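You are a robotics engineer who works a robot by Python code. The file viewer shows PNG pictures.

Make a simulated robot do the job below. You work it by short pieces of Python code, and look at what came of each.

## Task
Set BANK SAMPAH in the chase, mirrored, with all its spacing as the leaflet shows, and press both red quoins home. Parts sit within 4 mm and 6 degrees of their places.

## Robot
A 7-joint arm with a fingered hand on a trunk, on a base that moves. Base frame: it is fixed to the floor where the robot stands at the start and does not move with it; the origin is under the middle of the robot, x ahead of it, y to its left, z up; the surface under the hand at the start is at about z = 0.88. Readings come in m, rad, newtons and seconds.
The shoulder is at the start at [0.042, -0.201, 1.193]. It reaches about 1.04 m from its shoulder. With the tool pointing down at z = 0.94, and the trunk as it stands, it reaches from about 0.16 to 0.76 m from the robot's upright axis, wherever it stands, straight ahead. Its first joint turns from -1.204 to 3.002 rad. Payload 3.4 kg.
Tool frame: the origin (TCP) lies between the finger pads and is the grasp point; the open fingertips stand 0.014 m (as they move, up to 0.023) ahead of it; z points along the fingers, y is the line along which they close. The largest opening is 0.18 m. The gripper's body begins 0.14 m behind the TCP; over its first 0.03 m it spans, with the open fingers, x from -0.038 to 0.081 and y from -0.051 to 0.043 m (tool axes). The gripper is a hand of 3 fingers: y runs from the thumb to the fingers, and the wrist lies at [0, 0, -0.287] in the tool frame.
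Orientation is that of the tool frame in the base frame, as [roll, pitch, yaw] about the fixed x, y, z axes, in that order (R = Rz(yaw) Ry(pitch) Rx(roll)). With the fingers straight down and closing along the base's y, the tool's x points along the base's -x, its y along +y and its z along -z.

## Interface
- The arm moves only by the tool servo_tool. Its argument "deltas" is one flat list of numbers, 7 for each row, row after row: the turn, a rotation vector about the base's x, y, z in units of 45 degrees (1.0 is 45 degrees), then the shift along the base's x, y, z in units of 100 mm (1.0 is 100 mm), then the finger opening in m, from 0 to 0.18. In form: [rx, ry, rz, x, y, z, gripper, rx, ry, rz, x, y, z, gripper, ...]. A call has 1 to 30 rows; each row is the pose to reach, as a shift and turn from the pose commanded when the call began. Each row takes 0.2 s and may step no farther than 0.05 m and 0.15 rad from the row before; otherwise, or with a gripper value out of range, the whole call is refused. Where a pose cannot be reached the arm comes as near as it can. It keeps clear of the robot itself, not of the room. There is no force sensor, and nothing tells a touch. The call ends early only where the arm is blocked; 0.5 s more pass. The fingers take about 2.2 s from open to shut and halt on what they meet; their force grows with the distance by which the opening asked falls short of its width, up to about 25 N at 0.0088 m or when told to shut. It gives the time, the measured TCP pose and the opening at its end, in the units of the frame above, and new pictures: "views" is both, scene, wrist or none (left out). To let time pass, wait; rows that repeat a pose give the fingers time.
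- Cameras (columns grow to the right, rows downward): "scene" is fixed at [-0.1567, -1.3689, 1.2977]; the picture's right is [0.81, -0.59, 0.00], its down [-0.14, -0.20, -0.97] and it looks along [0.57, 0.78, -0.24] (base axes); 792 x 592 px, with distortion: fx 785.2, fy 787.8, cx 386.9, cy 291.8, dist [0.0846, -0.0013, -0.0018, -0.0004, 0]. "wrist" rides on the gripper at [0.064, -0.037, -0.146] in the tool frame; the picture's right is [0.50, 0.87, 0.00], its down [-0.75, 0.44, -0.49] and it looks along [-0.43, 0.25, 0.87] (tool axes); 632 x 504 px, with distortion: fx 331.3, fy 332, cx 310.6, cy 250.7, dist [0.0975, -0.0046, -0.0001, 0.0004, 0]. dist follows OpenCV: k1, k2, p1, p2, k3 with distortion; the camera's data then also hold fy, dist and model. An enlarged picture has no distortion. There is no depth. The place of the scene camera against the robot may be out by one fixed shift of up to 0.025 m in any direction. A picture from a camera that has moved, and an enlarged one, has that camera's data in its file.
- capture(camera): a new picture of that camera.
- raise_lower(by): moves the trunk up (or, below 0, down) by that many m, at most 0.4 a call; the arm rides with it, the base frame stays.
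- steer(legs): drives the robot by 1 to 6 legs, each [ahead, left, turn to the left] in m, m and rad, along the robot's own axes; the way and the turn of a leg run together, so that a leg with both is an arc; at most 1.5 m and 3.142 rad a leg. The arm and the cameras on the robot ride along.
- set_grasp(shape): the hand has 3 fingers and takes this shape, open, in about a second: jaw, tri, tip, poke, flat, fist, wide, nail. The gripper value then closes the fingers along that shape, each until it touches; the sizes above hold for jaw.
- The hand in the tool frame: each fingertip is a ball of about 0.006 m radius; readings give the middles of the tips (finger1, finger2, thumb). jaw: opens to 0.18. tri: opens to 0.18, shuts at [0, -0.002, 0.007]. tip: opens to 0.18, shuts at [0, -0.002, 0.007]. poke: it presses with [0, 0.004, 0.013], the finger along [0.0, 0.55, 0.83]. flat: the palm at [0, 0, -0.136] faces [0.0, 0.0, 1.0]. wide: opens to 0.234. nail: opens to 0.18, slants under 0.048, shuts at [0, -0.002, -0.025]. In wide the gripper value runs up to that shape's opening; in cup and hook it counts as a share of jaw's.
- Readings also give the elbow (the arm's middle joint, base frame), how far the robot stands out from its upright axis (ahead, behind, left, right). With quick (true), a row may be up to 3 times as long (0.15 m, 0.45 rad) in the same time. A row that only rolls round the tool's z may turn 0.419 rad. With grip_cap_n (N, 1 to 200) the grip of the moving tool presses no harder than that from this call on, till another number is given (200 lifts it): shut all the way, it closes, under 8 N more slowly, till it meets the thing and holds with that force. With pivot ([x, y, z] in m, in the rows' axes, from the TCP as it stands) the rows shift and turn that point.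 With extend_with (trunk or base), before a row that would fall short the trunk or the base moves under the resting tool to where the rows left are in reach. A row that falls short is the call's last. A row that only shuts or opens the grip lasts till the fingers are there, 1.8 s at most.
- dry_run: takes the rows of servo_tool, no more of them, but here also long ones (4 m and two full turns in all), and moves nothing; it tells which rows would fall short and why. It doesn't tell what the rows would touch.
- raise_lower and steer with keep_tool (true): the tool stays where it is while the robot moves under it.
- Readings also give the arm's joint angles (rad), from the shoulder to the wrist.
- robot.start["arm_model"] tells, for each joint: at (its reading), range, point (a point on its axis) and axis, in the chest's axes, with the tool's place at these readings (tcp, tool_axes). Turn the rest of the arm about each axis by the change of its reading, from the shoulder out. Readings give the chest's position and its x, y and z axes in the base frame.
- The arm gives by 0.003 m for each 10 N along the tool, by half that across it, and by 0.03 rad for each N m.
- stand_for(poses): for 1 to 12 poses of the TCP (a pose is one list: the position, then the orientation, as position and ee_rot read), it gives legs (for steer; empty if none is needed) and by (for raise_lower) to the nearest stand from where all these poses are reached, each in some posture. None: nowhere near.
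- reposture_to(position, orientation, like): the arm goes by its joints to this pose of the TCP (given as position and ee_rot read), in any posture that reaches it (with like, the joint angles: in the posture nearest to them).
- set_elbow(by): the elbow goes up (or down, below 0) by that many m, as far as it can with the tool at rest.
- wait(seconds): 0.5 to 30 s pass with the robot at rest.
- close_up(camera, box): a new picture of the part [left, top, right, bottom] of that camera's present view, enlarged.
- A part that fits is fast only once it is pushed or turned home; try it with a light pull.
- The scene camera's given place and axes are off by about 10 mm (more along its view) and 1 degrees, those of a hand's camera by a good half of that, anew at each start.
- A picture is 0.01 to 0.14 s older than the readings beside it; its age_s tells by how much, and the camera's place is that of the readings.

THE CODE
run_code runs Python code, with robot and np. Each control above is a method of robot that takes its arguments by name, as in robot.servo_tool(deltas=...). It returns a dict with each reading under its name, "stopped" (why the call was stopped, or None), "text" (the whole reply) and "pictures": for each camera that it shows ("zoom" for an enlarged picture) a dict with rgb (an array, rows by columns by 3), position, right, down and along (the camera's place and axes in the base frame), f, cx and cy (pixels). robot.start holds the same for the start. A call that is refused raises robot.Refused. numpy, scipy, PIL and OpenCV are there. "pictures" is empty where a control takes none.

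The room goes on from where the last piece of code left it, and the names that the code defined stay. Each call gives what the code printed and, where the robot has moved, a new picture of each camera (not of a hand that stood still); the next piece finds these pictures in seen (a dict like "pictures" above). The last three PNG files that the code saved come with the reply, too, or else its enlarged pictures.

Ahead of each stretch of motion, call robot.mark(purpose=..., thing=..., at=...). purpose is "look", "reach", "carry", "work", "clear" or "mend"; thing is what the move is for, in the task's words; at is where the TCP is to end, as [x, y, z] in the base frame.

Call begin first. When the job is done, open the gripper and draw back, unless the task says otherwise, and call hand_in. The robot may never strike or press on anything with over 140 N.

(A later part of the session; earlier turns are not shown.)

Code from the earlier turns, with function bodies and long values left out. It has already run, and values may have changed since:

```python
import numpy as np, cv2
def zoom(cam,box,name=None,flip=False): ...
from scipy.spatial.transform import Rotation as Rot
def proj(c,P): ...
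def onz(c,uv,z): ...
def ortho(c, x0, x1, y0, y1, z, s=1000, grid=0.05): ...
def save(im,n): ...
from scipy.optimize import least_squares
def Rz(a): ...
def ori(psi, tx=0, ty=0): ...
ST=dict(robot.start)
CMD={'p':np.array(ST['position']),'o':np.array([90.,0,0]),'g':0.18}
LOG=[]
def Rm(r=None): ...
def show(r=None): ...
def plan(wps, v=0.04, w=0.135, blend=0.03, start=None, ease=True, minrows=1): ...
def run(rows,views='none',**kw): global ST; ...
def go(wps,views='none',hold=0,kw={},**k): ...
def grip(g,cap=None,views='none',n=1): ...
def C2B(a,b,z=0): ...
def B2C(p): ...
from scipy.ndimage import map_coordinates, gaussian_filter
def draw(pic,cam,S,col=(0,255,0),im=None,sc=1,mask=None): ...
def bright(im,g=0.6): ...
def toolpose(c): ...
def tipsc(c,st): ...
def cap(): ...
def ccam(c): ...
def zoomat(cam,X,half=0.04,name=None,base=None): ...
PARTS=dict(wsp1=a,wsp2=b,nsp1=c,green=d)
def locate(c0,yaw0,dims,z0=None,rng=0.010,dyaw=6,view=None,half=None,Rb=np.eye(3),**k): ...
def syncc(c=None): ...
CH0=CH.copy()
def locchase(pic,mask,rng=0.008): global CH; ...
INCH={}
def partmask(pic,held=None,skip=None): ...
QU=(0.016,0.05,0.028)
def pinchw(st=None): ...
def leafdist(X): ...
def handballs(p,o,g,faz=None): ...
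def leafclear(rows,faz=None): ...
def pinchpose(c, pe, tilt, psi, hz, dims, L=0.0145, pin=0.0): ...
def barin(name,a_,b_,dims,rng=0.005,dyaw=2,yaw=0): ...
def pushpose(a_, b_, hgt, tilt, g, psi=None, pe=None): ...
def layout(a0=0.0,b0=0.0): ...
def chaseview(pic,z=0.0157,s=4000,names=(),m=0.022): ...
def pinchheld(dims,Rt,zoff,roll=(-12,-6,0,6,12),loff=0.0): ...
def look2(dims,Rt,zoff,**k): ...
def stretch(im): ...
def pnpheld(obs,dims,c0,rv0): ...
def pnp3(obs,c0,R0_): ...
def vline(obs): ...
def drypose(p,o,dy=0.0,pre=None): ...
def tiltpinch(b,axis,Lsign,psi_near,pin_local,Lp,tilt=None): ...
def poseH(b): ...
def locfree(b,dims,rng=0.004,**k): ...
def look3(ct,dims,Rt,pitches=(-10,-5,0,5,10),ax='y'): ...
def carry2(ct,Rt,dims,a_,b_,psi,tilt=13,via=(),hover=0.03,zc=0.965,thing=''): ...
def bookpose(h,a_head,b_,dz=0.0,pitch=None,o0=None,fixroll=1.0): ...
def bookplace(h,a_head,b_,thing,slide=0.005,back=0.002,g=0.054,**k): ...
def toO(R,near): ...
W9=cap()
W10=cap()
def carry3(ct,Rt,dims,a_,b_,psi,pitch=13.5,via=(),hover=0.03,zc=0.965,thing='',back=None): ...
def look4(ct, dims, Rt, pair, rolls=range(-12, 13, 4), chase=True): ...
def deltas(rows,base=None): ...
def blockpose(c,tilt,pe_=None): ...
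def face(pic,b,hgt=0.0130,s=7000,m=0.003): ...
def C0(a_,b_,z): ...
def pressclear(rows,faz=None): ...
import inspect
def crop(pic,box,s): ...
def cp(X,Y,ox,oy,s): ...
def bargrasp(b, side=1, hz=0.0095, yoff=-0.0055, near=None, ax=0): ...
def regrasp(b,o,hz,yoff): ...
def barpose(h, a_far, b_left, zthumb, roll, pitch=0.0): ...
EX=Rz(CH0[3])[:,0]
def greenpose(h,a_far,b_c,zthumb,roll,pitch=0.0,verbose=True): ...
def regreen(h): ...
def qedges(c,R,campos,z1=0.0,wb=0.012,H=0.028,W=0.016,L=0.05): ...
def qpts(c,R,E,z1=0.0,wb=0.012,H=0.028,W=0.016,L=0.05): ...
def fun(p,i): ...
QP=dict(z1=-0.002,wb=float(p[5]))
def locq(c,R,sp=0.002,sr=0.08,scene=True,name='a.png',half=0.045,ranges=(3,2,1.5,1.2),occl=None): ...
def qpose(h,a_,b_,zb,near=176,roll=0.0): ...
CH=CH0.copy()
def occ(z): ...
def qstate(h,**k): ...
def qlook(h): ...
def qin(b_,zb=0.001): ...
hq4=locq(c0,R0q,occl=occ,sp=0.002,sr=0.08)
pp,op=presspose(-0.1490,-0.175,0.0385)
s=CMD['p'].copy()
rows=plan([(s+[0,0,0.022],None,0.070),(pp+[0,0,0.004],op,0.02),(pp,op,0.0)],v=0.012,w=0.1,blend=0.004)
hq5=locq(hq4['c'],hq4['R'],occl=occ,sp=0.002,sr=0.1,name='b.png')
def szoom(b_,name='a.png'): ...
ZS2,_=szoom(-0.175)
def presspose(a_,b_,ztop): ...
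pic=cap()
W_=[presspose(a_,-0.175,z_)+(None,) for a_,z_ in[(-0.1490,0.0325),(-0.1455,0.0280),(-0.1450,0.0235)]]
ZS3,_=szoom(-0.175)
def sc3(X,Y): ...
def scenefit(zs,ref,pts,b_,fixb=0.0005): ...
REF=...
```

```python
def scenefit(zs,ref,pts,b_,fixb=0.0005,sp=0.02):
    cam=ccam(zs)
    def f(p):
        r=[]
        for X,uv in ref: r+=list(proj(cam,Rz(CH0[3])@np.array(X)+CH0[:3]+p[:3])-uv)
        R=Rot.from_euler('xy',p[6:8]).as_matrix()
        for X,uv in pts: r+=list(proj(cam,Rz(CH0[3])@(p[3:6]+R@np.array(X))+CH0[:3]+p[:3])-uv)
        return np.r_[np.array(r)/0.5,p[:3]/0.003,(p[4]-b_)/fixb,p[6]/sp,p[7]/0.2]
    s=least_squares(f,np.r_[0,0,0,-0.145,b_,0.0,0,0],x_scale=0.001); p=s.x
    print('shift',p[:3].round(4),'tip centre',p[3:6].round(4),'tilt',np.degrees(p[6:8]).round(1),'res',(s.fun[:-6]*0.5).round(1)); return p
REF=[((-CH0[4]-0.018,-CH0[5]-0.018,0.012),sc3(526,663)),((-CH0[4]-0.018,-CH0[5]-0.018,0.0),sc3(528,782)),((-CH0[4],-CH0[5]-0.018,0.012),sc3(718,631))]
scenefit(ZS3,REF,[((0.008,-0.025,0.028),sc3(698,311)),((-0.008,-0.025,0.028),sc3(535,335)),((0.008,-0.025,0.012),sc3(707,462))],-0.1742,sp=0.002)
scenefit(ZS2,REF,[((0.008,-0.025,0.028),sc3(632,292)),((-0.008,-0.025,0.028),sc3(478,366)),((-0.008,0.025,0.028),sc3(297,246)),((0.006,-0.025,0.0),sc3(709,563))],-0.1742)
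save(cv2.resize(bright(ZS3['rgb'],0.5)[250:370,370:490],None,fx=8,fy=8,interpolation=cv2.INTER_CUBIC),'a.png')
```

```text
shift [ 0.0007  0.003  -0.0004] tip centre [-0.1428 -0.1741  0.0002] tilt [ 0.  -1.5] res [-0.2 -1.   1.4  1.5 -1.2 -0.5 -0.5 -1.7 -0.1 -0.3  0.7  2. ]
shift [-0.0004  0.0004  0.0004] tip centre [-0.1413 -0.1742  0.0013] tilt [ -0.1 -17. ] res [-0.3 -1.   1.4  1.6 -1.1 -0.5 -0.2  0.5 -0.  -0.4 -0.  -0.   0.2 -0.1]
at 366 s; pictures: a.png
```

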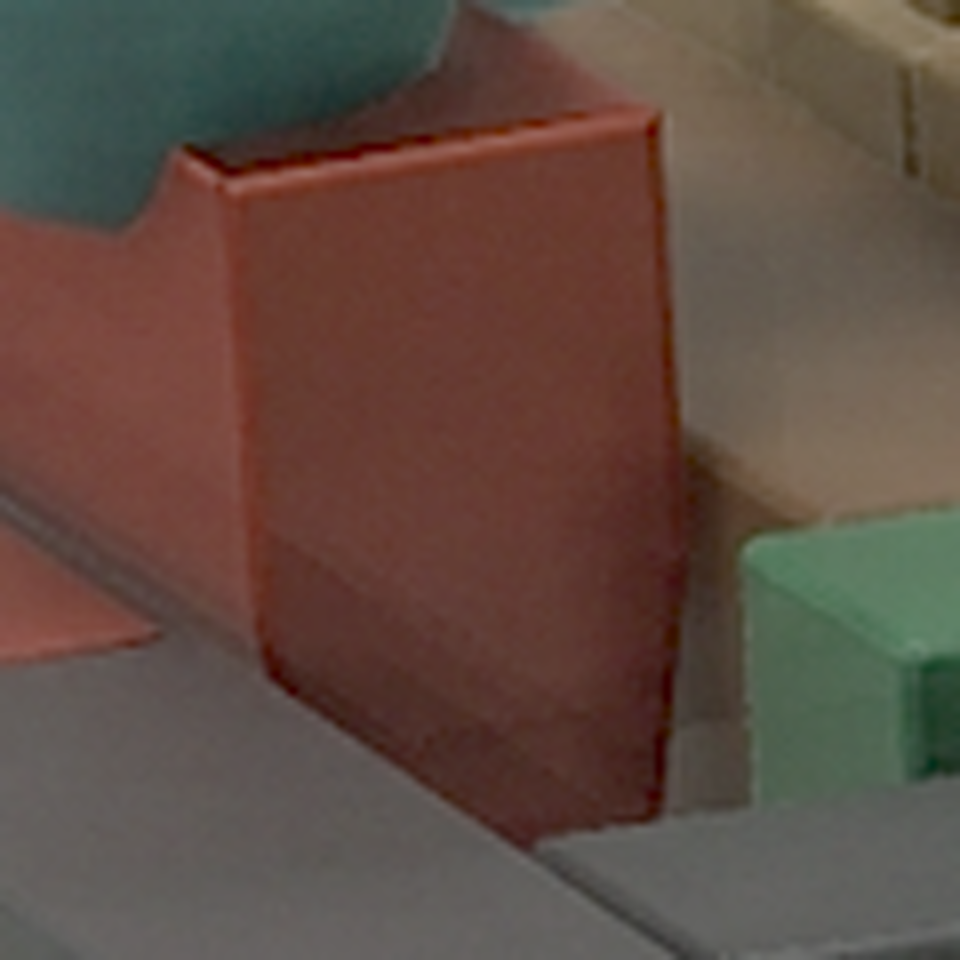

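```python
pic=cap(); c=C2B(-0.144,-0.1745,0.014); locchase(pic,partmask(pic,dict(c=c,R=Rz(CH[3]),dims=QU)),rng=0.004); c=C2B(-0.1452,-0.175,0.014); R=Rz(CH[3])
zq=zoomat('wrist',C2B(-0.145,-0.195,0.016),0.028); cam=ccam(zq)
S=np.r_[qpts(c,R,qedges(c,R,cam['position'],**QP),**QP),[[C2B(-0.1534,-0.15,0.012),C2B(-0.1534,-0.2302,0.012)],[C2B(-0.1355,-0.15,0.0157),C2B(-0.1355,-0.211,0.0157)]]]
save(np.concatenate([bright(zq['rgb'],0.5),draw(zq,cam,S,base=None,sc=1) if False else draw(zq,cam,S,sc=1)],1),'a.png')
```

```text
chase off [0.0001 0.0007 0.001 ] yaw 0.11 frac 0.69 sd [0.0004 0.0003 0.0002]
at 366 s; pictures: a.png
```

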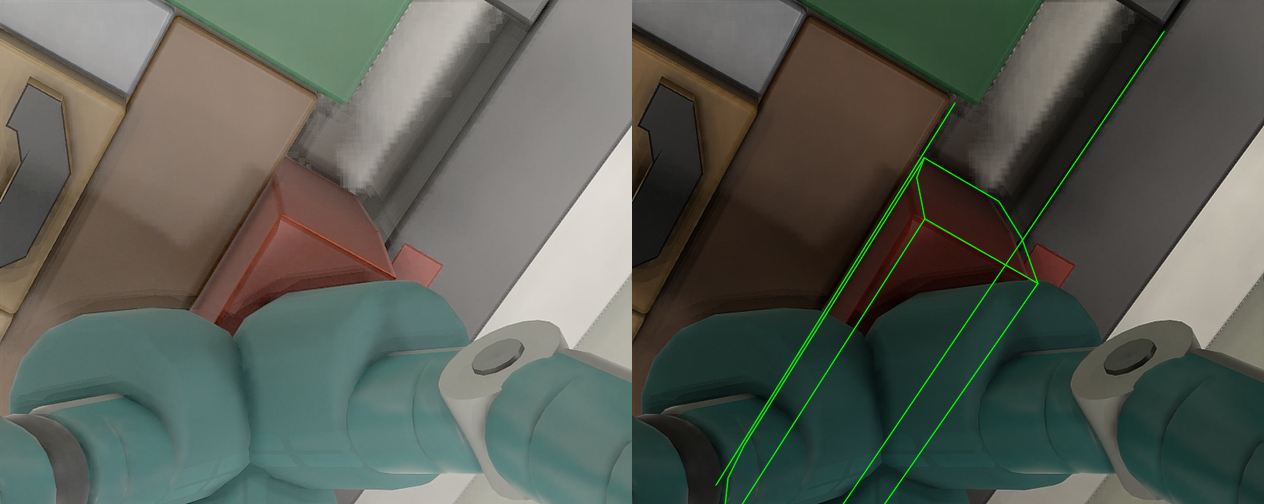

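```python
s=CMD['p'].copy(); go([(s+[0,0,-0.0055]-0.0005*EX,None,None)],v=0.003,views='both'); show(); print('give',toolpose(cap())[0]-(W_[-1][0]+[0,0,-0.0055]))
ZS4,_=szoom(-0.175,None)
save(np.concatenate([cv2.resize(bright(z['rgb'],0.5)[250:370,370:490],None,fx=5,fy=5,interpolation=cv2.INTER_CUBIC) for z in(ZS3,ZS4)],1),'a.png')
```

```text
t 367.3 p [ 0.3638 -0.1659  0.9422] psi 175.9 z [ 0.003 -0.005 -1.   ] g 0.0 stop None
  tips [[0.0049, 0.003, 0.0066], [-0.0025, 0.005, 0.0061], [-0.0001, -0.0018, 0.0072]] 
  q [1.574, 1.676, -1.457, 1.925, -1.553, 1.623, 0.318] elbow [0.0294, -0.2807, 1.2099] base [-0.002, 0.3083, -0.004] chest [0.0177, 0.3028, 1.2098]
give [-0.     -0.0006  0.0088]
at 367 s; pictures: scene, wrist, a.png
```

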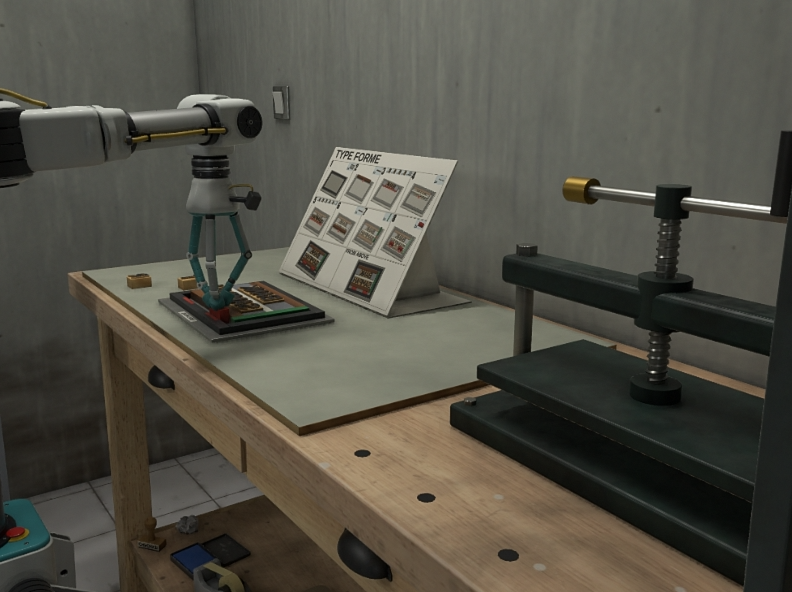

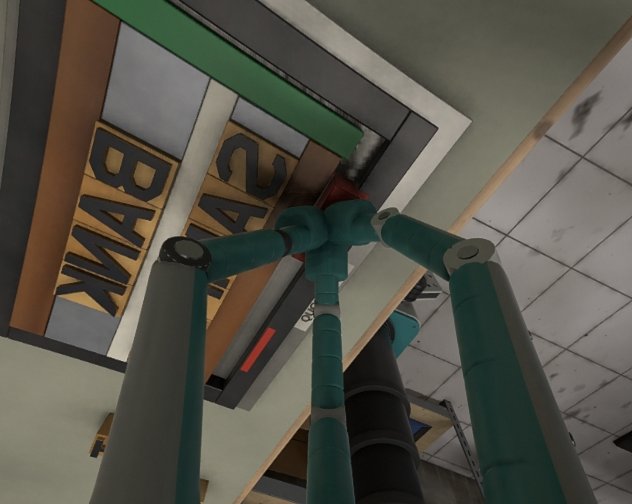

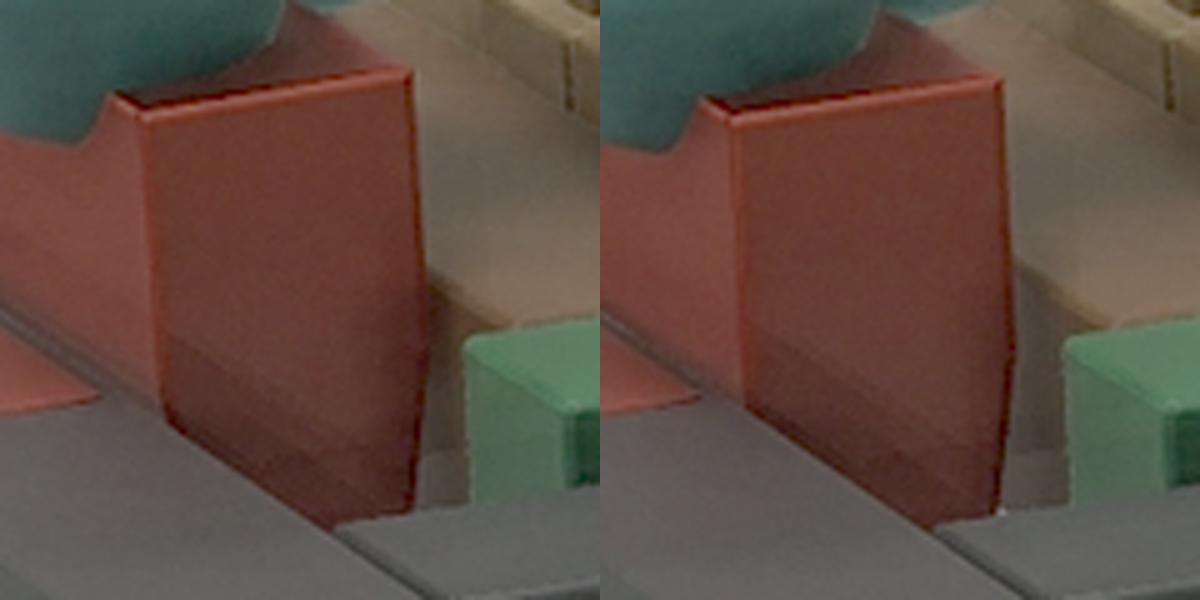

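```python
def qpinch(b_,hz=0.0215,tilt=15):
    pe=np.degrees(CH[3])+180; return pinchpose(C2B(-0.1452,b_,0.014),pe,tilt,pe,hz,QU,L=0.0178)
CH=CH0.copy(); pq,oq=qpinch(-0.175)
robot.mark(purpose='work',thing='first red quoin',at=[float(x) for x in pq])
s=CMD['p'].copy()
go([(s+[0,0,0.016],None,0.0),(pq+[0,0,0.022],oq,0.072)],v=0.012,w=0.1,blend=0.002,hold=1); show()
pic=cap(); locchase(pic,partmask(pic,dict(c=C2B(-0.1452,-0.175,0.014),R=Rz(CH[3]),dims=QU)),rng=0.004)
hq6=locq(C2B(-0.1452,-0.175,0.014),Rz(CH[3]),occl=occ,sp=0.001,sr=0.03,name='b.png')
print('tip centre',B2C(hq6['c']-0.014*hq6['R'][:,2]).round(4),'euler',Rot.from_matrix(Rz(-CH[3])@hq6['R']).as_euler('xyz',degrees=True).round(1)); print('tips',B2C(tipsc(pic,ST)).round(4))
ZS5,_=szoom(-0.175,None)
save(np.concatenate([cv2.resize(bright(z['rgb'],0.5)[250:370,370:490],None,fx=5,fy=5,interpolation=cv2.INTER_CUBIC) for z in(ZS4,ZS5)],1),'a.png')
```

```text
t 369.5 p [ 0.378  -0.1666  0.9566] psi 175.8 z [ 0.259 -0.02  -0.966] g 0.0714 stop None
  tips [[0.0352, 0.0208, 0.0068], [-0.0365, 0.021, 0.0065], [0.0003, -0.0425, 0.0073]] 
  q [1.644, 1.834, -1.484, 2.084, -1.614, 1.412, 0.323] elbow [-0.0339, -0.2717, 1.2099] base [-0.0021, 0.3083, -0.004] chest [0.0188, 0.299, 1.2089]
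chase off [-0.0007  0.0003 -0.0009] yaw 0.02 frac 0.65 sd [0.0004 0.0003 0.0002]
quoin frac 0.88 c [ 0.362  -0.1662  0.9138] euler [-0.1  0.2 -3.7] scene shift [0.0003 0.0007 0.0001] 
 tips in quoin [[-0.0032, -0.0356, 0.0301], [-0.0028, 0.0361, 0.0304], [0.0583, -0.0013, 0.0462]]
tip centre [-0.1447 -0.1751  0.0001] euler [-0.1  0.2  0.6]
tips [[-0.1474 -0.2107  0.0442]
 [-0.1478 -0.139   0.0444]
 [-0.0862 -0.1756  0.06  ]]
at 370 s; pictures: scene, wrist, b.png, a.png
```

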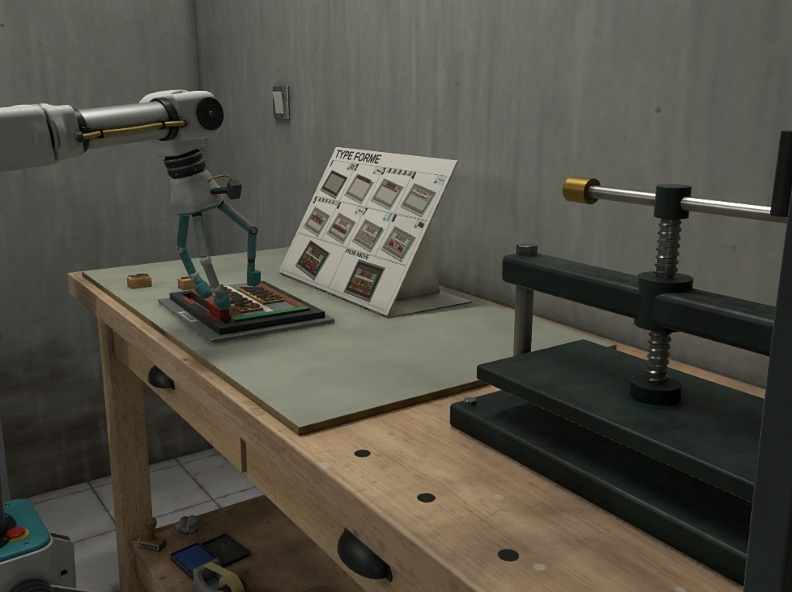

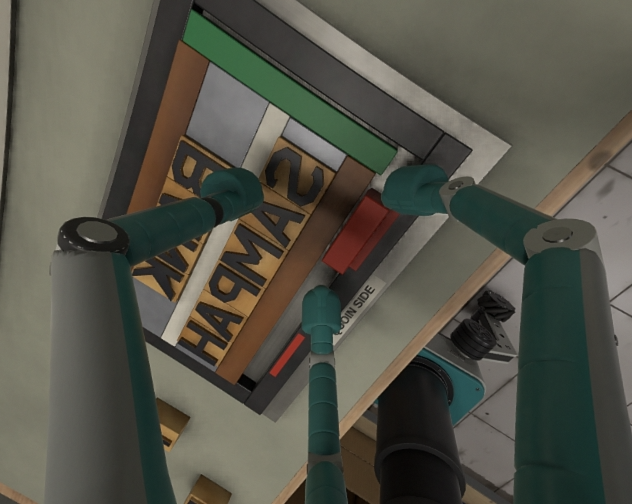

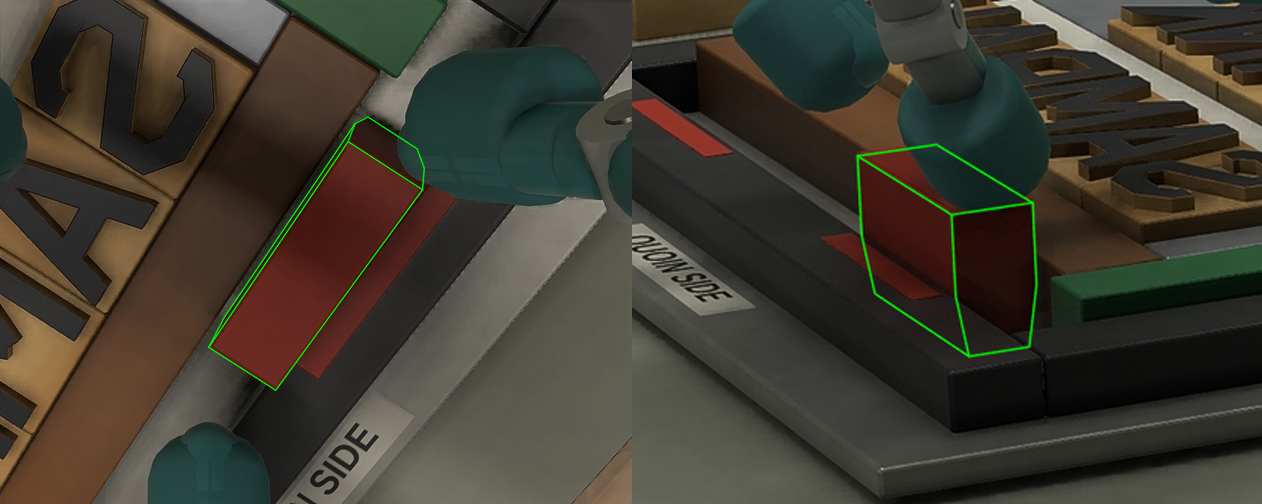

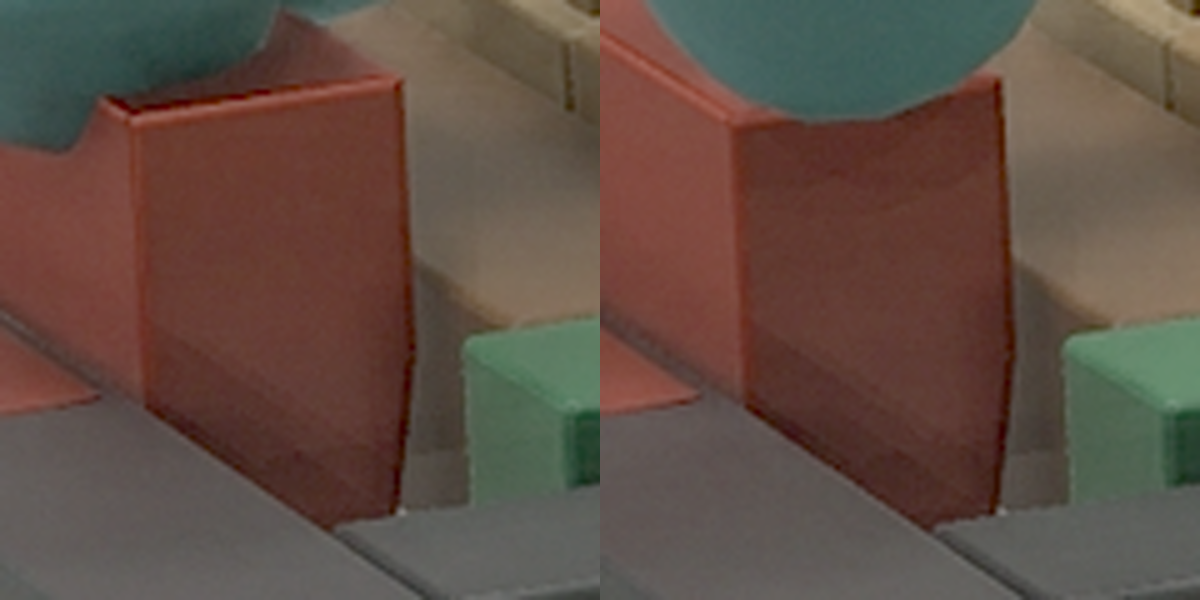

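```python
pq,oq=qpinch(-0.175); syncc(); CMD['o']=toO(CMD['R'],176)
go([(pq,oq,0.070)],v=0.012); grip(0.052,2.5,n=5); print('pinch',pinchw(),'tips',B2C(tipsc(cap(),ST)).round(4))
Za,_=szoom(-0.175,None); p0=toolpose(cap())[0]
go([(CMD['p']+[0,0,0.004],None,None)],v=0.003,views='both'); print('rose',toolpose(cap())[0]-p0,'pinch',pinchw()); show()
Zb,_=szoom(-0.175,None)
save(np.concatenate([cv2.resize(bright(z['rgb'],0.5)[220:370,320:490],None,fx=4,fy=4,interpolation=cv2.INTER_CUBIC) for z in(Za,Zb)],1),'a.png')
```

```text
pinch 0.060400082781400216 tips [[-0.1451 -0.2044  0.0228]
 [-0.1452 -0.144   0.0229]
 [-0.0973 -0.1729  0.0364]]
rose [-0.0002 -0.0012  0.0031] pinch 0.06100131146131204
t 374.0 p [ 0.3776 -0.166   0.9363] psi 175.8 z [ 0.26  -0.02  -0.965] g 0.0559 stop None
  tips [[0.031, 0.0173, 0.0066], [-0.03, 0.0169, 0.0065], [-0.0004, -0.0325, 0.0058]] 
  q [1.613, 1.841, -1.513, 2.091, -1.637, 1.356, 0.326] elbow [-0.0345, -0.2752, 1.2115] base [-0.002, 0.3083, -0.004] chest [0.0189, 0.2986, 1.2089]
at 374 s; pictures: scene, wrist, a.png
```

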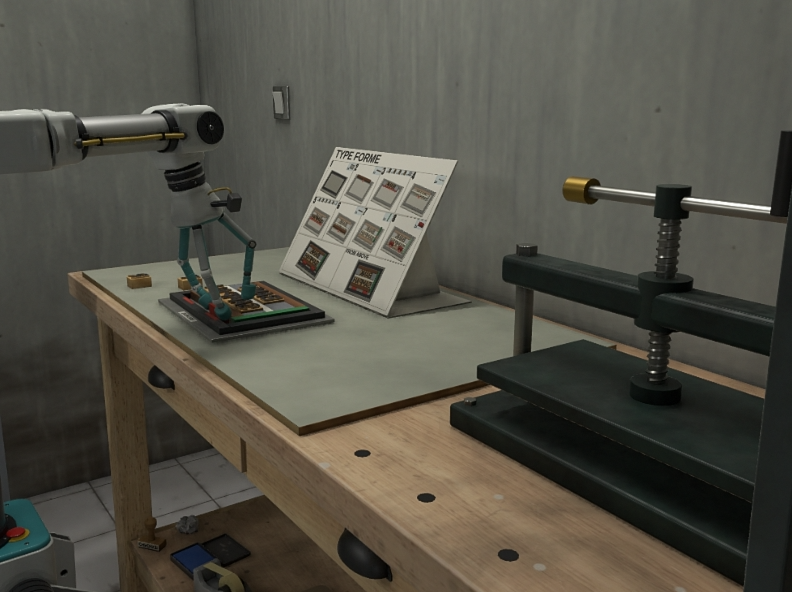

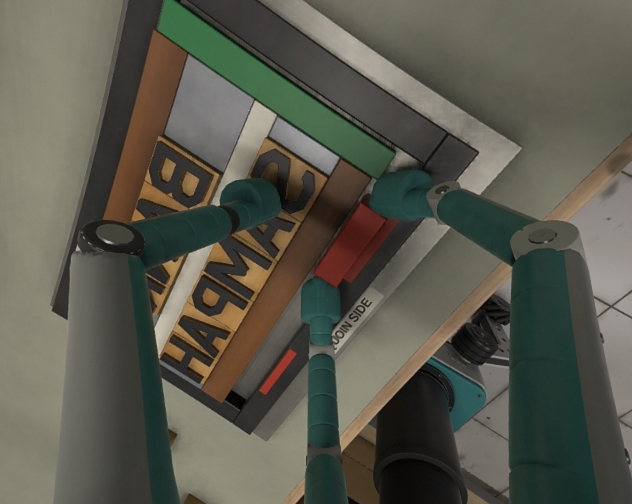

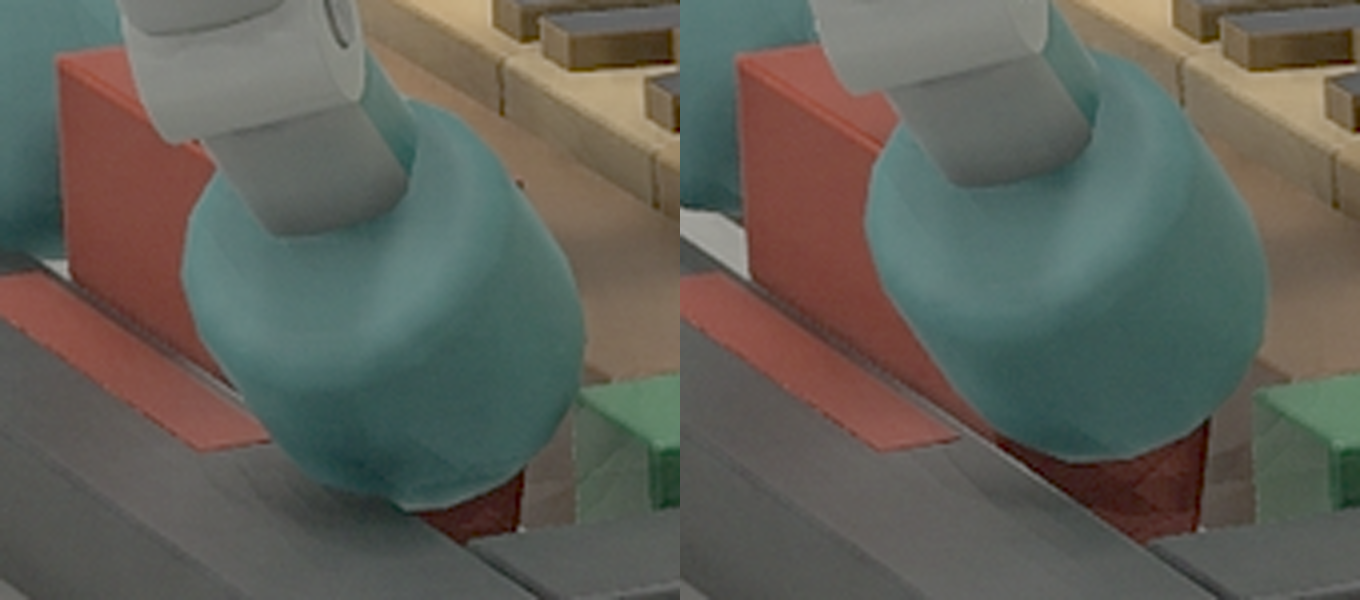

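```python
INCH['QR']=(-0.1448,-0.175,0,QU)
for n,pts,z in [('W9',[(176,270),(10,440)],0.0),('W9',[(108,217),(225,0)],0.88),('W10',[(66,243),(185,0)],0.88)]:
    print(n,z,[np.round(onz(ccam(globals()[n]),np.array(u,float),z),3) for u in pts])
q2=PARTS['Q2']; pe=np.degrees(q2['yaw'])+180
syncc(); CMD['o']=toO(CMD['R'],176); s=CMD['p'].copy()
for tilt in(20,23,26):
    pg,og=pinchpose(q2['c'],pe,tilt,pe,0.0195,QU,L=0.0178); zt=ori(*og)[:,2]
    wp=[(s+[0,0,0.05],None,0.072),(np.array([0.56,0.20,0.99]),og,0.072),(pg+[-0.03,-0.015,0.055],og,0.072),(pg+[0,0,0.028],og,0.072),(pg,og,0.072)]
    rows=plan(wp,blend=[0.025,0.1,0.02,0.01]); rows=rows[np.linspace(0,len(rows)-1,min(30,len(rows))).round().astype(int)]
    print(tilt,pg.round(4),robot.dry_run(deltas=deltas(rows))['text']); leafclear(rows,faz=20)
    B=handballs(pg,og,0.072); print('max x',max(b[0][0]+b[1] for b in B))
```

```text
W9 0.0 [array([[0.964, 1.204, 0.   ]]), array([[1.207, 2.829, 0.   ]])]
W9 0.88 [array([[0.898, 0.439, 0.88 ]]), array([[0.886, 0.252, 0.88 ]])]
W10 0.88 [array([[0.899, 0.436, 0.88 ]]), array([[0.893, 0.262, 0.88 ]])]
20 [0.8605 0.3527 0.9264] would fall short: row 20, 21, 22 (row 20: joint 4 at its end (1 is at the shoulder); short by 0.015 m and 0.0 rad; the last pose is in reach with the trunk moved by -0.05 m; with extend_with the robot looks for a place from which the rows are in reach)
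fingertips at the last pose, as now bent (base frame): [[0.867, 0.319, 0.915], [0.833, 0.37, 0.915], [0.888, 0.371, 0.933]]
leaflet clearance (np.float64(0.0551), 'finger30', array([  0.679,   0.26 ,   0.986, 214.426]))
max x 0.9093553191768988
23 [0.8599 0.3523 0.9272] would fall short: row 21, 22 (row 21: joint 4 at its end (1 is at the shoulder); short by 0.018 m and 0.0 rad; another posture of the arm reaches the last pose; with extend_with the robot looks for a place from which the rows are in reach)
fingertips at the last pose, as now bent (base frame): [[0.867, 0.319, 0.915], [0.833, 0.37, 0.915], [0.887, 0.37, 0.935]]
leaflet clearance (np.float64(0.0544), 'finger30', array([  0.678,   0.26 ,   0.987, 214.426]))
max x 0.9024446766668421
26 [0.8593 0.3519 0.9279] every row is in reach
fingertips at the last pose, as now bent (base frame): [[0.867, 0.319, 0.915], [0.833, 0.37, 0.915], [0.886, 0.369, 0.937]]
leaflet clearance (np.float64(0.0536), 'finger30', array([  0.678,   0.26 ,   0.987, 214.426]))
max x 0.8999791487525685
at 374 s; pictures: scene, wrist
```

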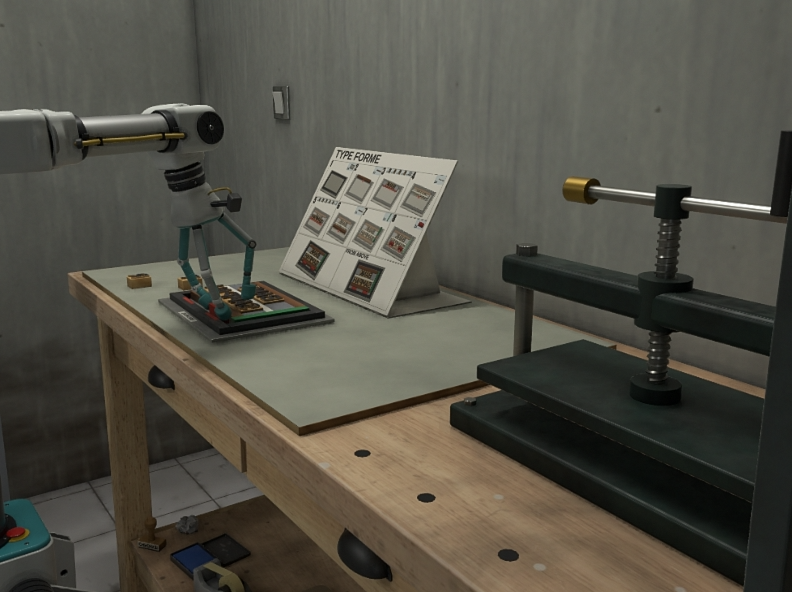

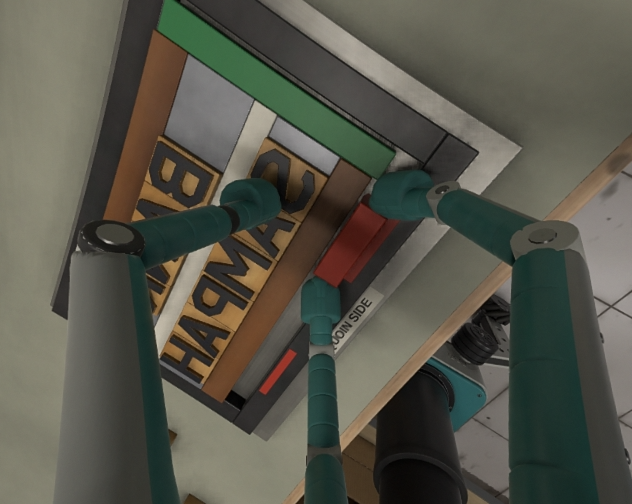

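```python
for tilt in(26,28,30):
    pl,ol=qpinch(-0.055,hz=0.0195,tilt=tilt)
    wp=[(s+[0,0,0.05],None,0.072),(pl+[0,0,0.05],ol,0.052),(pl,ol,0.052)]
    rows=plan(wp,blend=[0.02,0.02]); t=robot.dry_run(deltas=deltas(rows))['text']; w=pl-0.287*ori(*ol)[:,2]; print(tilt,t,w.round(3))
ch=np.array(ST['chest position']); ax=np.array(ST['chest axes']); sh=ch+np.array([0.0156,-0.197,0.001])@ax; print('shoulder',sh)
for tilt in (26,28,30):
    pg,og=pinchpose(q2['c'],pe,tilt,pe,0.0195,QU,L=0.0178); print(tilt,np.linalg.norm(pg-0.287*ori(*og)[:,2]-sh),np.linalg.norm(qpinch(-0.055,0.0195,tilt)[0]-0.287*ori(*qpinch(-0.055,0.0195,tilt)[1])[:,2]-sh))
for i in(100,115,117):
    r=LOG[i]; sh_=np.array(r['chest position'])+np.array([0.0156,-0.197,0.001])@np.array(r['chest axes']); print(i,r['joint angles'][3],np.linalg.norm(np.array(r['position'])-0.287*Rm(r)[:,2]-sh_))
```

```text
26 every row is in reach
fingertips at the last pose, as now bent (base frame): [[0.369, -0.077, 0.921], [0.374, -0.017, 0.921], [0.415, -0.05, 0.943]] [ 0.258 -0.038  1.191]
28 every row is in reach
fingertips at the last pose, as now bent (base frame): [[0.369, -0.077, 0.921], [0.374, -0.017, 0.92], [0.414, -0.05, 0.944]] [ 0.248 -0.037  1.187]
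30 every row is in reach
fingertips at the last pose, as now bent (base frame): [[0.369, -0.077, 0.921], [0.374, -0.017, 0.92], [0.414, -0.05, 0.946]] [ 0.239 -0.036  1.183]
shoulder [0.034  0.1016 1.2077]
26 0.7438193864932353 0.26425147211033045
28 0.7351284370944361 0.25623893200402725
30 0.7266319093834045 0.24855542019709137
100 0.555 0.7153451385741294
115 2.3 0.3031467705767411
117 2.293 0.30860689698108157
at 374 s; pictures: scene, wrist
```

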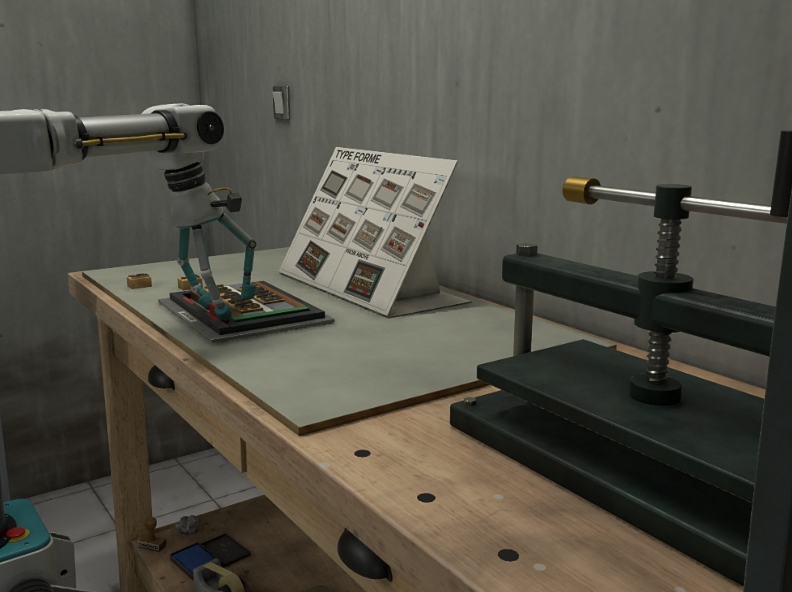

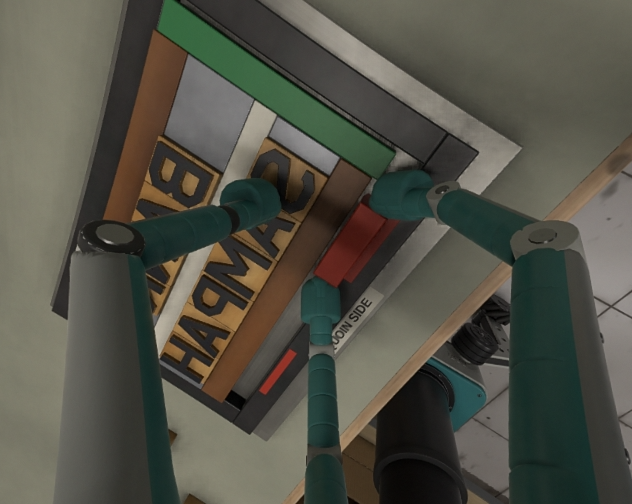

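```python
TQ=29; pg,og=pinchpose(q2['c'],pe,TQ,pe,0.0195,QU,L=0.0178)
robot.mark(purpose='clear',thing='first red quoin',at=[float(x) for x in s+[0,0,0.05]])
grip(0.072,200)
robot.mark(purpose='reach',thing='second red quoin',at=[float(x) for x in pg])
s=CMD['p'].copy()
first=plan([(s+[0,0,0.014],None,None)],v=0.008,ease=False); st=dict(p=first[-1,:3],o=first[-1,3:6],g=first[-1,6])
wp=[(s+[0,0,0.055],None,0.072),(np.array([0.54,0.21,0.99]),og,0.072),(pg+[-0.03,-0.018,0.05],og,0.072)]
rows=np.r_[first,plan(wp,blend=[0.025,0.12],start=st,v=0.042)]; print(len(rows)); leafclear(rows,faz=20)
run(rows,'both'); show()
q2n=locq(q2['c'],q2['R'],scene=False,sp=0.002,sr=0.03,half=0.04)
```

```text
22
leaflet clearance (np.float64(0.058), 'finger30', array([  0.68 ,   0.27 ,   0.984, 214.426]))
t 379.7 p [0.8296 0.3331 0.9794] psi 214.1 z [ 0.397  0.272 -0.877] g 0.0718 stop None
  tips [[0.0362, 0.0205, 0.0072], [-0.0359, 0.0205, 0.0073], [0.0002, -0.0415, 0.0068]] 
  q [1.604, 0.218, -1.396, 0.749, -1.674, 1.161, -0.084] elbow [0.4213, 0.0541, 1.2009] base [-0.002, 0.3083, -0.004] chest [0.024, 0.3038, 1.2086]
quoin frac 0.68 c [0.8475 0.3429 0.9078] euler [ 1.4 -0.4 35.3] scene shift [ 0.0007 -0.0009 -0.0012] 
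 tips in quoin [[-0.035, -0.0319, 0.0569], [-0.0335, 0.0402, 0.0552], [0.02, 0.0036, 0.0861]]
at 380 s; pictures: scene, wrist, a.png
```

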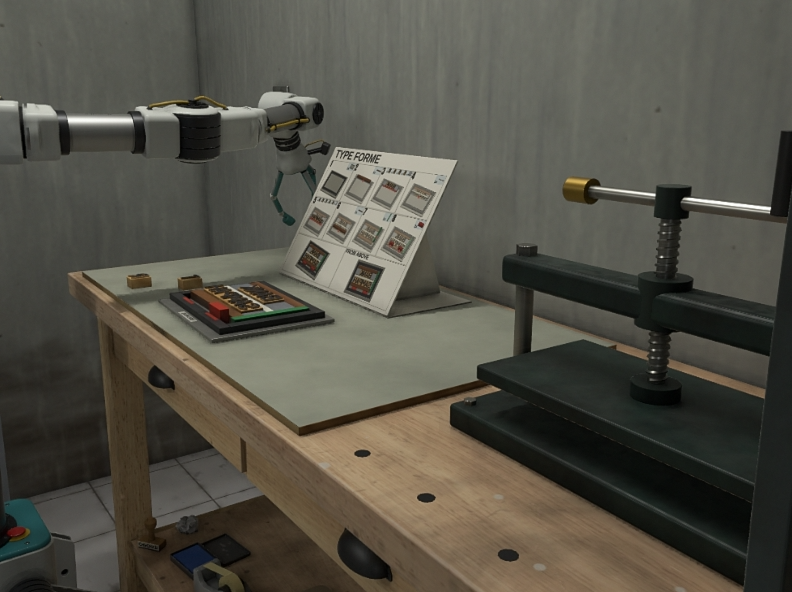

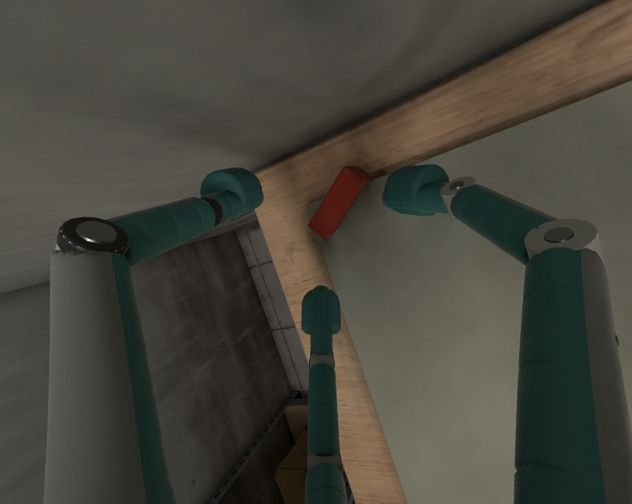

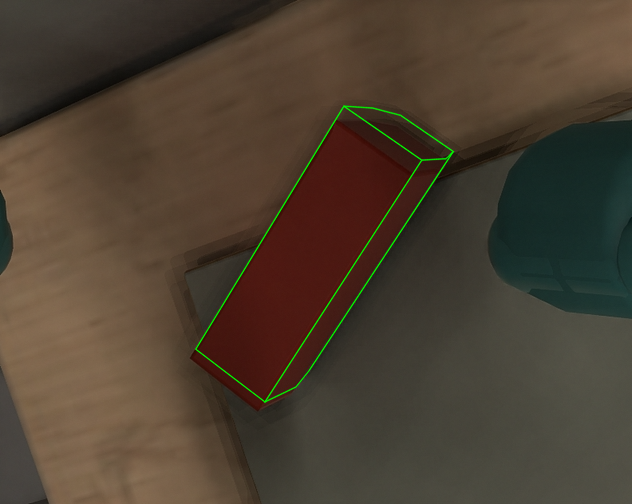

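```python
q2n=locate(q2['c'][:2],q2['yaw'],QU,rng=0.006,toponly=True)
pic=cap(); print([np.round(onz(ccam(pic),np.array(u,float),0.0),3) for u in[(0,293),(50,283),(150,252),(236,229)]])
print([np.round(onz(ccam(pic),np.array(u,float),0.88),3) for u in[(256,172),(450,75),(620,3)]])
save(bright(pic['rgb'],0.55),'b.png')
```

```text
coarse 0.92 [-0.0028 -0.0004  0.    ] fit c [0.8462 0.3444 0.9081] yaw 34.8 tilt [ 0. -0.] dims [0.016 0.05  0.028] frac 0.97 moved [0.0003 0.0002 0.0001] shifts []
[array([[1.121, 3.213, 0.   ]]), array([[1.048, 2.641, 0.   ]]), array([[0.985, 1.734, 0.   ]]), array([[0.93 , 1.181, 0.   ]])]
[array([[0.899, 0.422, 0.88 ]]), array([[0.896, 0.257, 0.88 ]]), array([[0.887, 0.181, 0.88 ]])]
at 380 s; pictures: a.png, b.png
```

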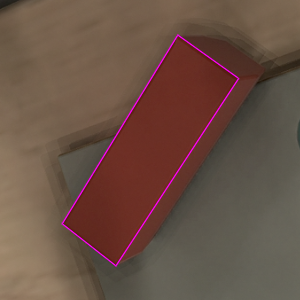

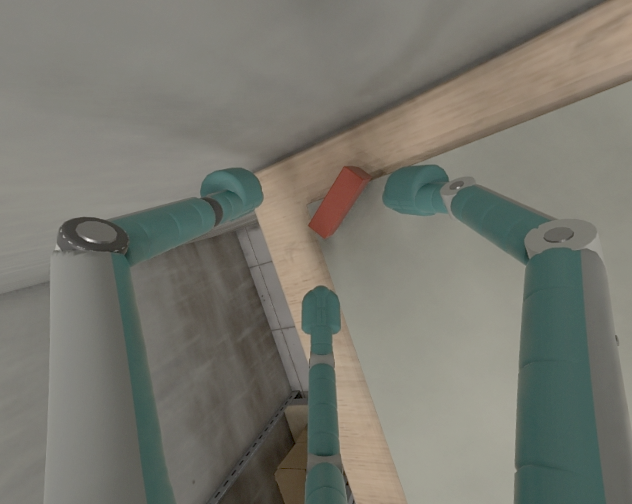

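```python
sc=cap('scene') if 'camera' in inspect.signature(cap).parameters or len(inspect.signature(cap).parameters) else None
zc=zoom('wrist',[190,195,300,283]); save(bright(zc['rgb'],0.55),'a.png')
o_=ortho
q2=q2n; pe=np.degrees(q2['yaw'])+180; pg,og=pinchpose(q2['c'],pe,TQ,pe,0.0195,QU,L=0.0178)
B=handballs(pg,og,0.070); print(sorted([(round(b[0][0]+b[1],4),b[2],b[0].round(3).tolist()) for b in B])[-4:]); print('camera now',pic['position'])
```

```text
(c, x0, x1, y0, y1, z, s=1000, grid=0.05)
[(np.float64(0.8943), 'finger270', [0.886, 0.372, 0.969]), (np.float64(0.8947), 'finger270', [0.887, 0.372, 0.96]), (np.float64(0.895), 'finger270', [0.888, 0.373, 0.951]), (np.float64(0.8954), 'finger270', [0.888, 0.374, 0.942])]
camera now [0.8346 0.2582 1.1261]
at 380 s; pictures: a.png
```

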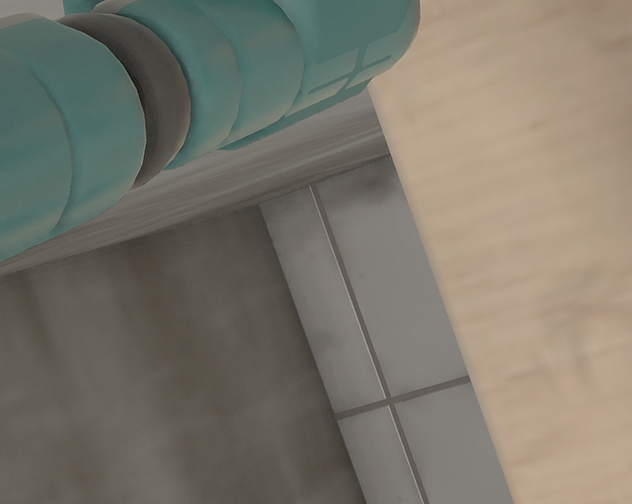

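```python
for u in[(258,205),(313,185),(391,154),(335,416),(469,379),(364,500),(421,500)]: print(u,onz(ccam(zc),np.array(u,float),0.0).round(3))
```

```text
(258, 205) [[0.924 1.188 0.   ]]
(313, 185) [[0.922 1.133 0.   ]]
(391, 154) [[0.921 1.058 0.   ]]
(335, 416) [[0.755 1.193 0.   ]]
(469, 379) [[0.75  1.065 0.   ]]
(364, 500) [[0.687 1.196 0.   ]]
(421, 500) [[0.674 1.145 0.   ]]
at 380 s; pictures: none, as the robot has not moved
```

```python
picn=cap(); S0=robot.start['pictures']['scene']
zsw=zoom('scene',[200,110,330,260])
def wallimg(p_,x0,sl=0.035,y0=0.40,y1=1.0,z0=0.75,z1=1.05,s=700):
    Y,Z=np.meshgrid(np.arange(y1,y0,-1/s),np.arange(z1,z0,-1/s)); X=np.stack([x0+sl*(Y-0.37),Y,Z],-1); uv=proj(ccam(p_),X).astype(np.float32)
    g=np.log(p_['rgb'].astype(np.float32).mean(-1)+2); Hh,Ww=g.shape
    sat=gaussian_filter(p_['rgb'].astype(np.float32),(1,1,0)); bad=(np.abs(sat[...,0]-sat[...,1])>0.09*sat[...,1]+1.5)
    bad=cv2.dilate(bad.astype(np.uint8),np.ones((13,13),np.uint8))
    im=cv2.remap(gaussian_filter(g,0.8),uv[...,0],uv[...,1],cv2.INTER_LINEAR); ok=(uv[...,0]>2)&(uv[...,0]<Ww-3)&(uv[...,1]>2)&(uv[...,1]<Hh-3)&(cv2.remap(bad,uv[...,0],uv[...,1],cv2.INTER_NEAREST)==0)
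    w=ok.astype(np.float32); hp=gaussian_filter(im*w,1.5)/(gaussian_filter(w,1.5)+1e-6)-gaussian_filter(im*w,8)/(gaussian_filter(w,8)+1e-6)
    return np.clip(hp,-0.03,0.03),ok
kw=dict(y0=0.15,y1=0.62,z0=0.89,z1=1.06)
for nm,o_ in[('W9',W9),('W10',W10),('scene',S0)]:
    out=[]
    for x0 in np.arange(0.892,0.935,0.003):
        a,oa=wallimg(picn,x0,**kw); b,ob=wallimg(o_,x0,**kw); m=oa&ob
        out.append((round(x0,3),round(float(np.corrcoef(a[m],b[m])[0,1]),2) if m.sum()>200 else None))
    print(nm,m.sum(),out)
ims=[wallimg(p_,0.905,**kw) for p_ in(picn,W9,W10,S0)]
save(np.repeat(np.concatenate([np.where(o,(a/0.06+0.5)*255,0) for a,o in ims],0).astype(np.uint8)[...,None],3,-1).repeat(2,0).repeat(2,1),'a.png')
```

```text
W9 5319 [(np.float64(0.892), 0.12), (np.float64(0.895), 0.1), (np.float64(0.898), 0.08), (np.float64(0.901), 0.09), (np.float64(0.904), 0.07), (np.float64(0.907), -0.0), (np.float64(0.91), -0.03), (np.float64(0.913), -0.02), (np.float64(0.916), -0.02), (np.float64(0.919), -0.05), (np.float64(0.922), -0.15), (np.float64(0.925), -0.25), (np.float64(0.928), -0.3), (np.float64(0.931), -0.31), (np.float64(0.934), -0.31)]
W10 997 [(np.float64(0.892), 0.25), (np.float64(0.895), 0.31), (np.float64(0.898), 0.19), (np.float64(0.901), 0.08), (np.float64(0.904), -0.02), (np.float64(0.907), -0.02), (np.float64(0.91), 0.09), (np.float64(0.913), 0.15), (np.float64(0.916), 0.11), (np.float64(0.919), -0.02), (np.float64(0.922), -0.25), (np.float64(0.925), -0.42), (np.float64(0.928), -0.43), (np.float64(0.931), -0.42), (np.float64(0.934), -0.52)]
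scene 12919 [(np.float64(0.892), 0.06), (np.float64(0.895), 0.07), (np.float64(0.898), 0.01), (np.float64(0.901), 0.01), (np.float64(0.904), 0.01), (np.float64(0.907), 0.04), (np.float64(0.91), -0.03), (np.float64(0.913), -0.08), (np.float64(0.916), -0.08), (np.float64(0.919), -0.01), (np.float64(0.922), 0.03), (np.float64(0.925), -0.02), (np.float64(0.928), -0.06), (np.float64(0.931), -0.04), (np.float64(0.934), 0.0)]
at 380 s; pictures: a.png
```

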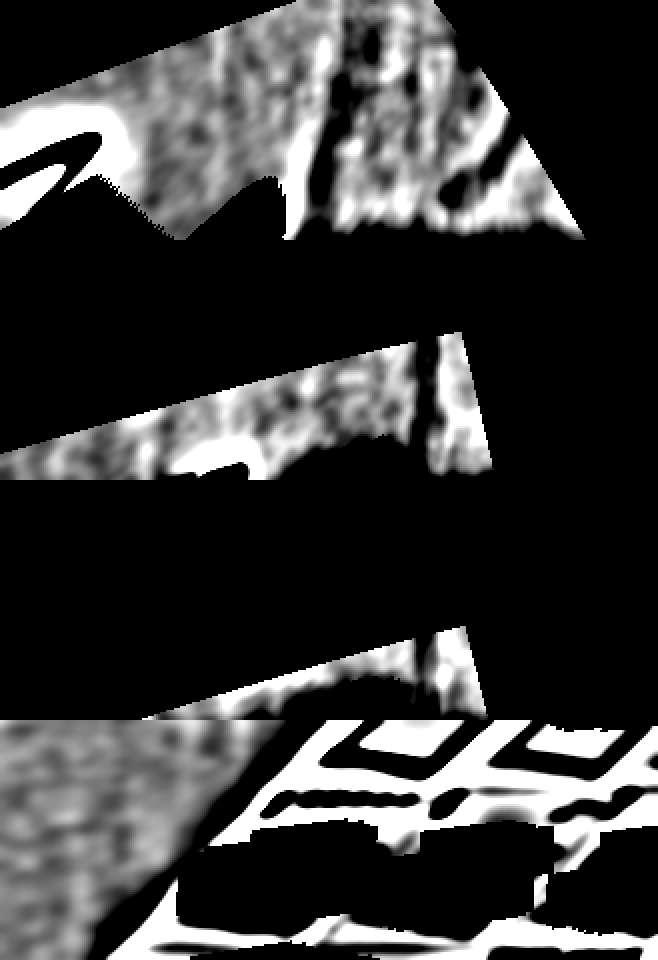

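```python
TQ=30
P1,og=pinchpose(q2['c'],pe,TQ,pe,0.0175,QU,L=0.0205,pin=0.0075); P2,_=pinchpose(q2['c'],pe,TQ,pe,0.0195,QU,L=0.0185,pin=0.002); zt=ori(*og)[:,2]
for P_,g_ in((P1,0.070),(P2,0.062)): print(P_.round(4),'max x %.4f'%max(b[0][0]+b[1] for b in handballs(P_,og,g_)))
syncc(); CMD['o']=toO(CMD['R'],214)
wp=[(P1-0.025*zt,og,0.070),(P1,og,0.070)]
t=robot.dry_run(deltas=deltas(plan(wp+[(P2,og,0.062)],v=0.015,blend=0.008)))['text']; print(t); assert 'every row is in reach' in t
go(wp,v=0.015,blend=0.01,views='both'); show(); print('at',toolpose(cap())[0]-P1)
q2m=locate(q2['c'][:2],q2['yaw'],QU,rng=0.004,toponly=True)
print('tips in quoin',((tipsc(cap(),ST)-q2m['c'])@q2m['R']).round(4).tolist())
```

```text
[0.8517 0.3482 0.9281] max x 0.8907
[0.8548 0.3504 0.9291] max x 0.8910
every row is in reach
fingertips at the last pose, as now bent (base frame): [[0.863, 0.312, 0.912], [0.822, 0.372, 0.912], [0.887, 0.373, 0.943]]
t 382.2 p [0.8513 0.3493 0.9275] psi 214.7 z [ 0.41   0.287 -0.866] g 0.0702 stop None
  tips [[0.0362, 0.0205, 0.0072], [-0.0359, 0.0205, 0.0073], [0.0, -0.0415, 0.0067]] 
  q [1.534, 0.133, -1.391, 0.588, -1.674, 1.061, -0.187] elbow [0.4204, 0.0883, 1.1745] base [-0.002, 0.3083, -0.004] chest [0.024, 0.3041, 1.2085]
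at [-0.0003 -0.0008 -0.    ]
coarse 0.95 [ 0.     -0.0016  0.    ] fit c [0.8464 0.3424 0.908 ] yaw 34.8 tilt [-0. -0.] dims [0.016 0.05  0.028] frac 0.99 moved [ 0.0001 -0.0004 -0.0001] shifts []
tips in quoin [[-0.0071, -0.0349, 0.0036], [-0.007, 0.0372, 0.0036], [0.0463, 0.0012, 0.0351]]
at 382 s; pictures: scene, wrist, a.png
```

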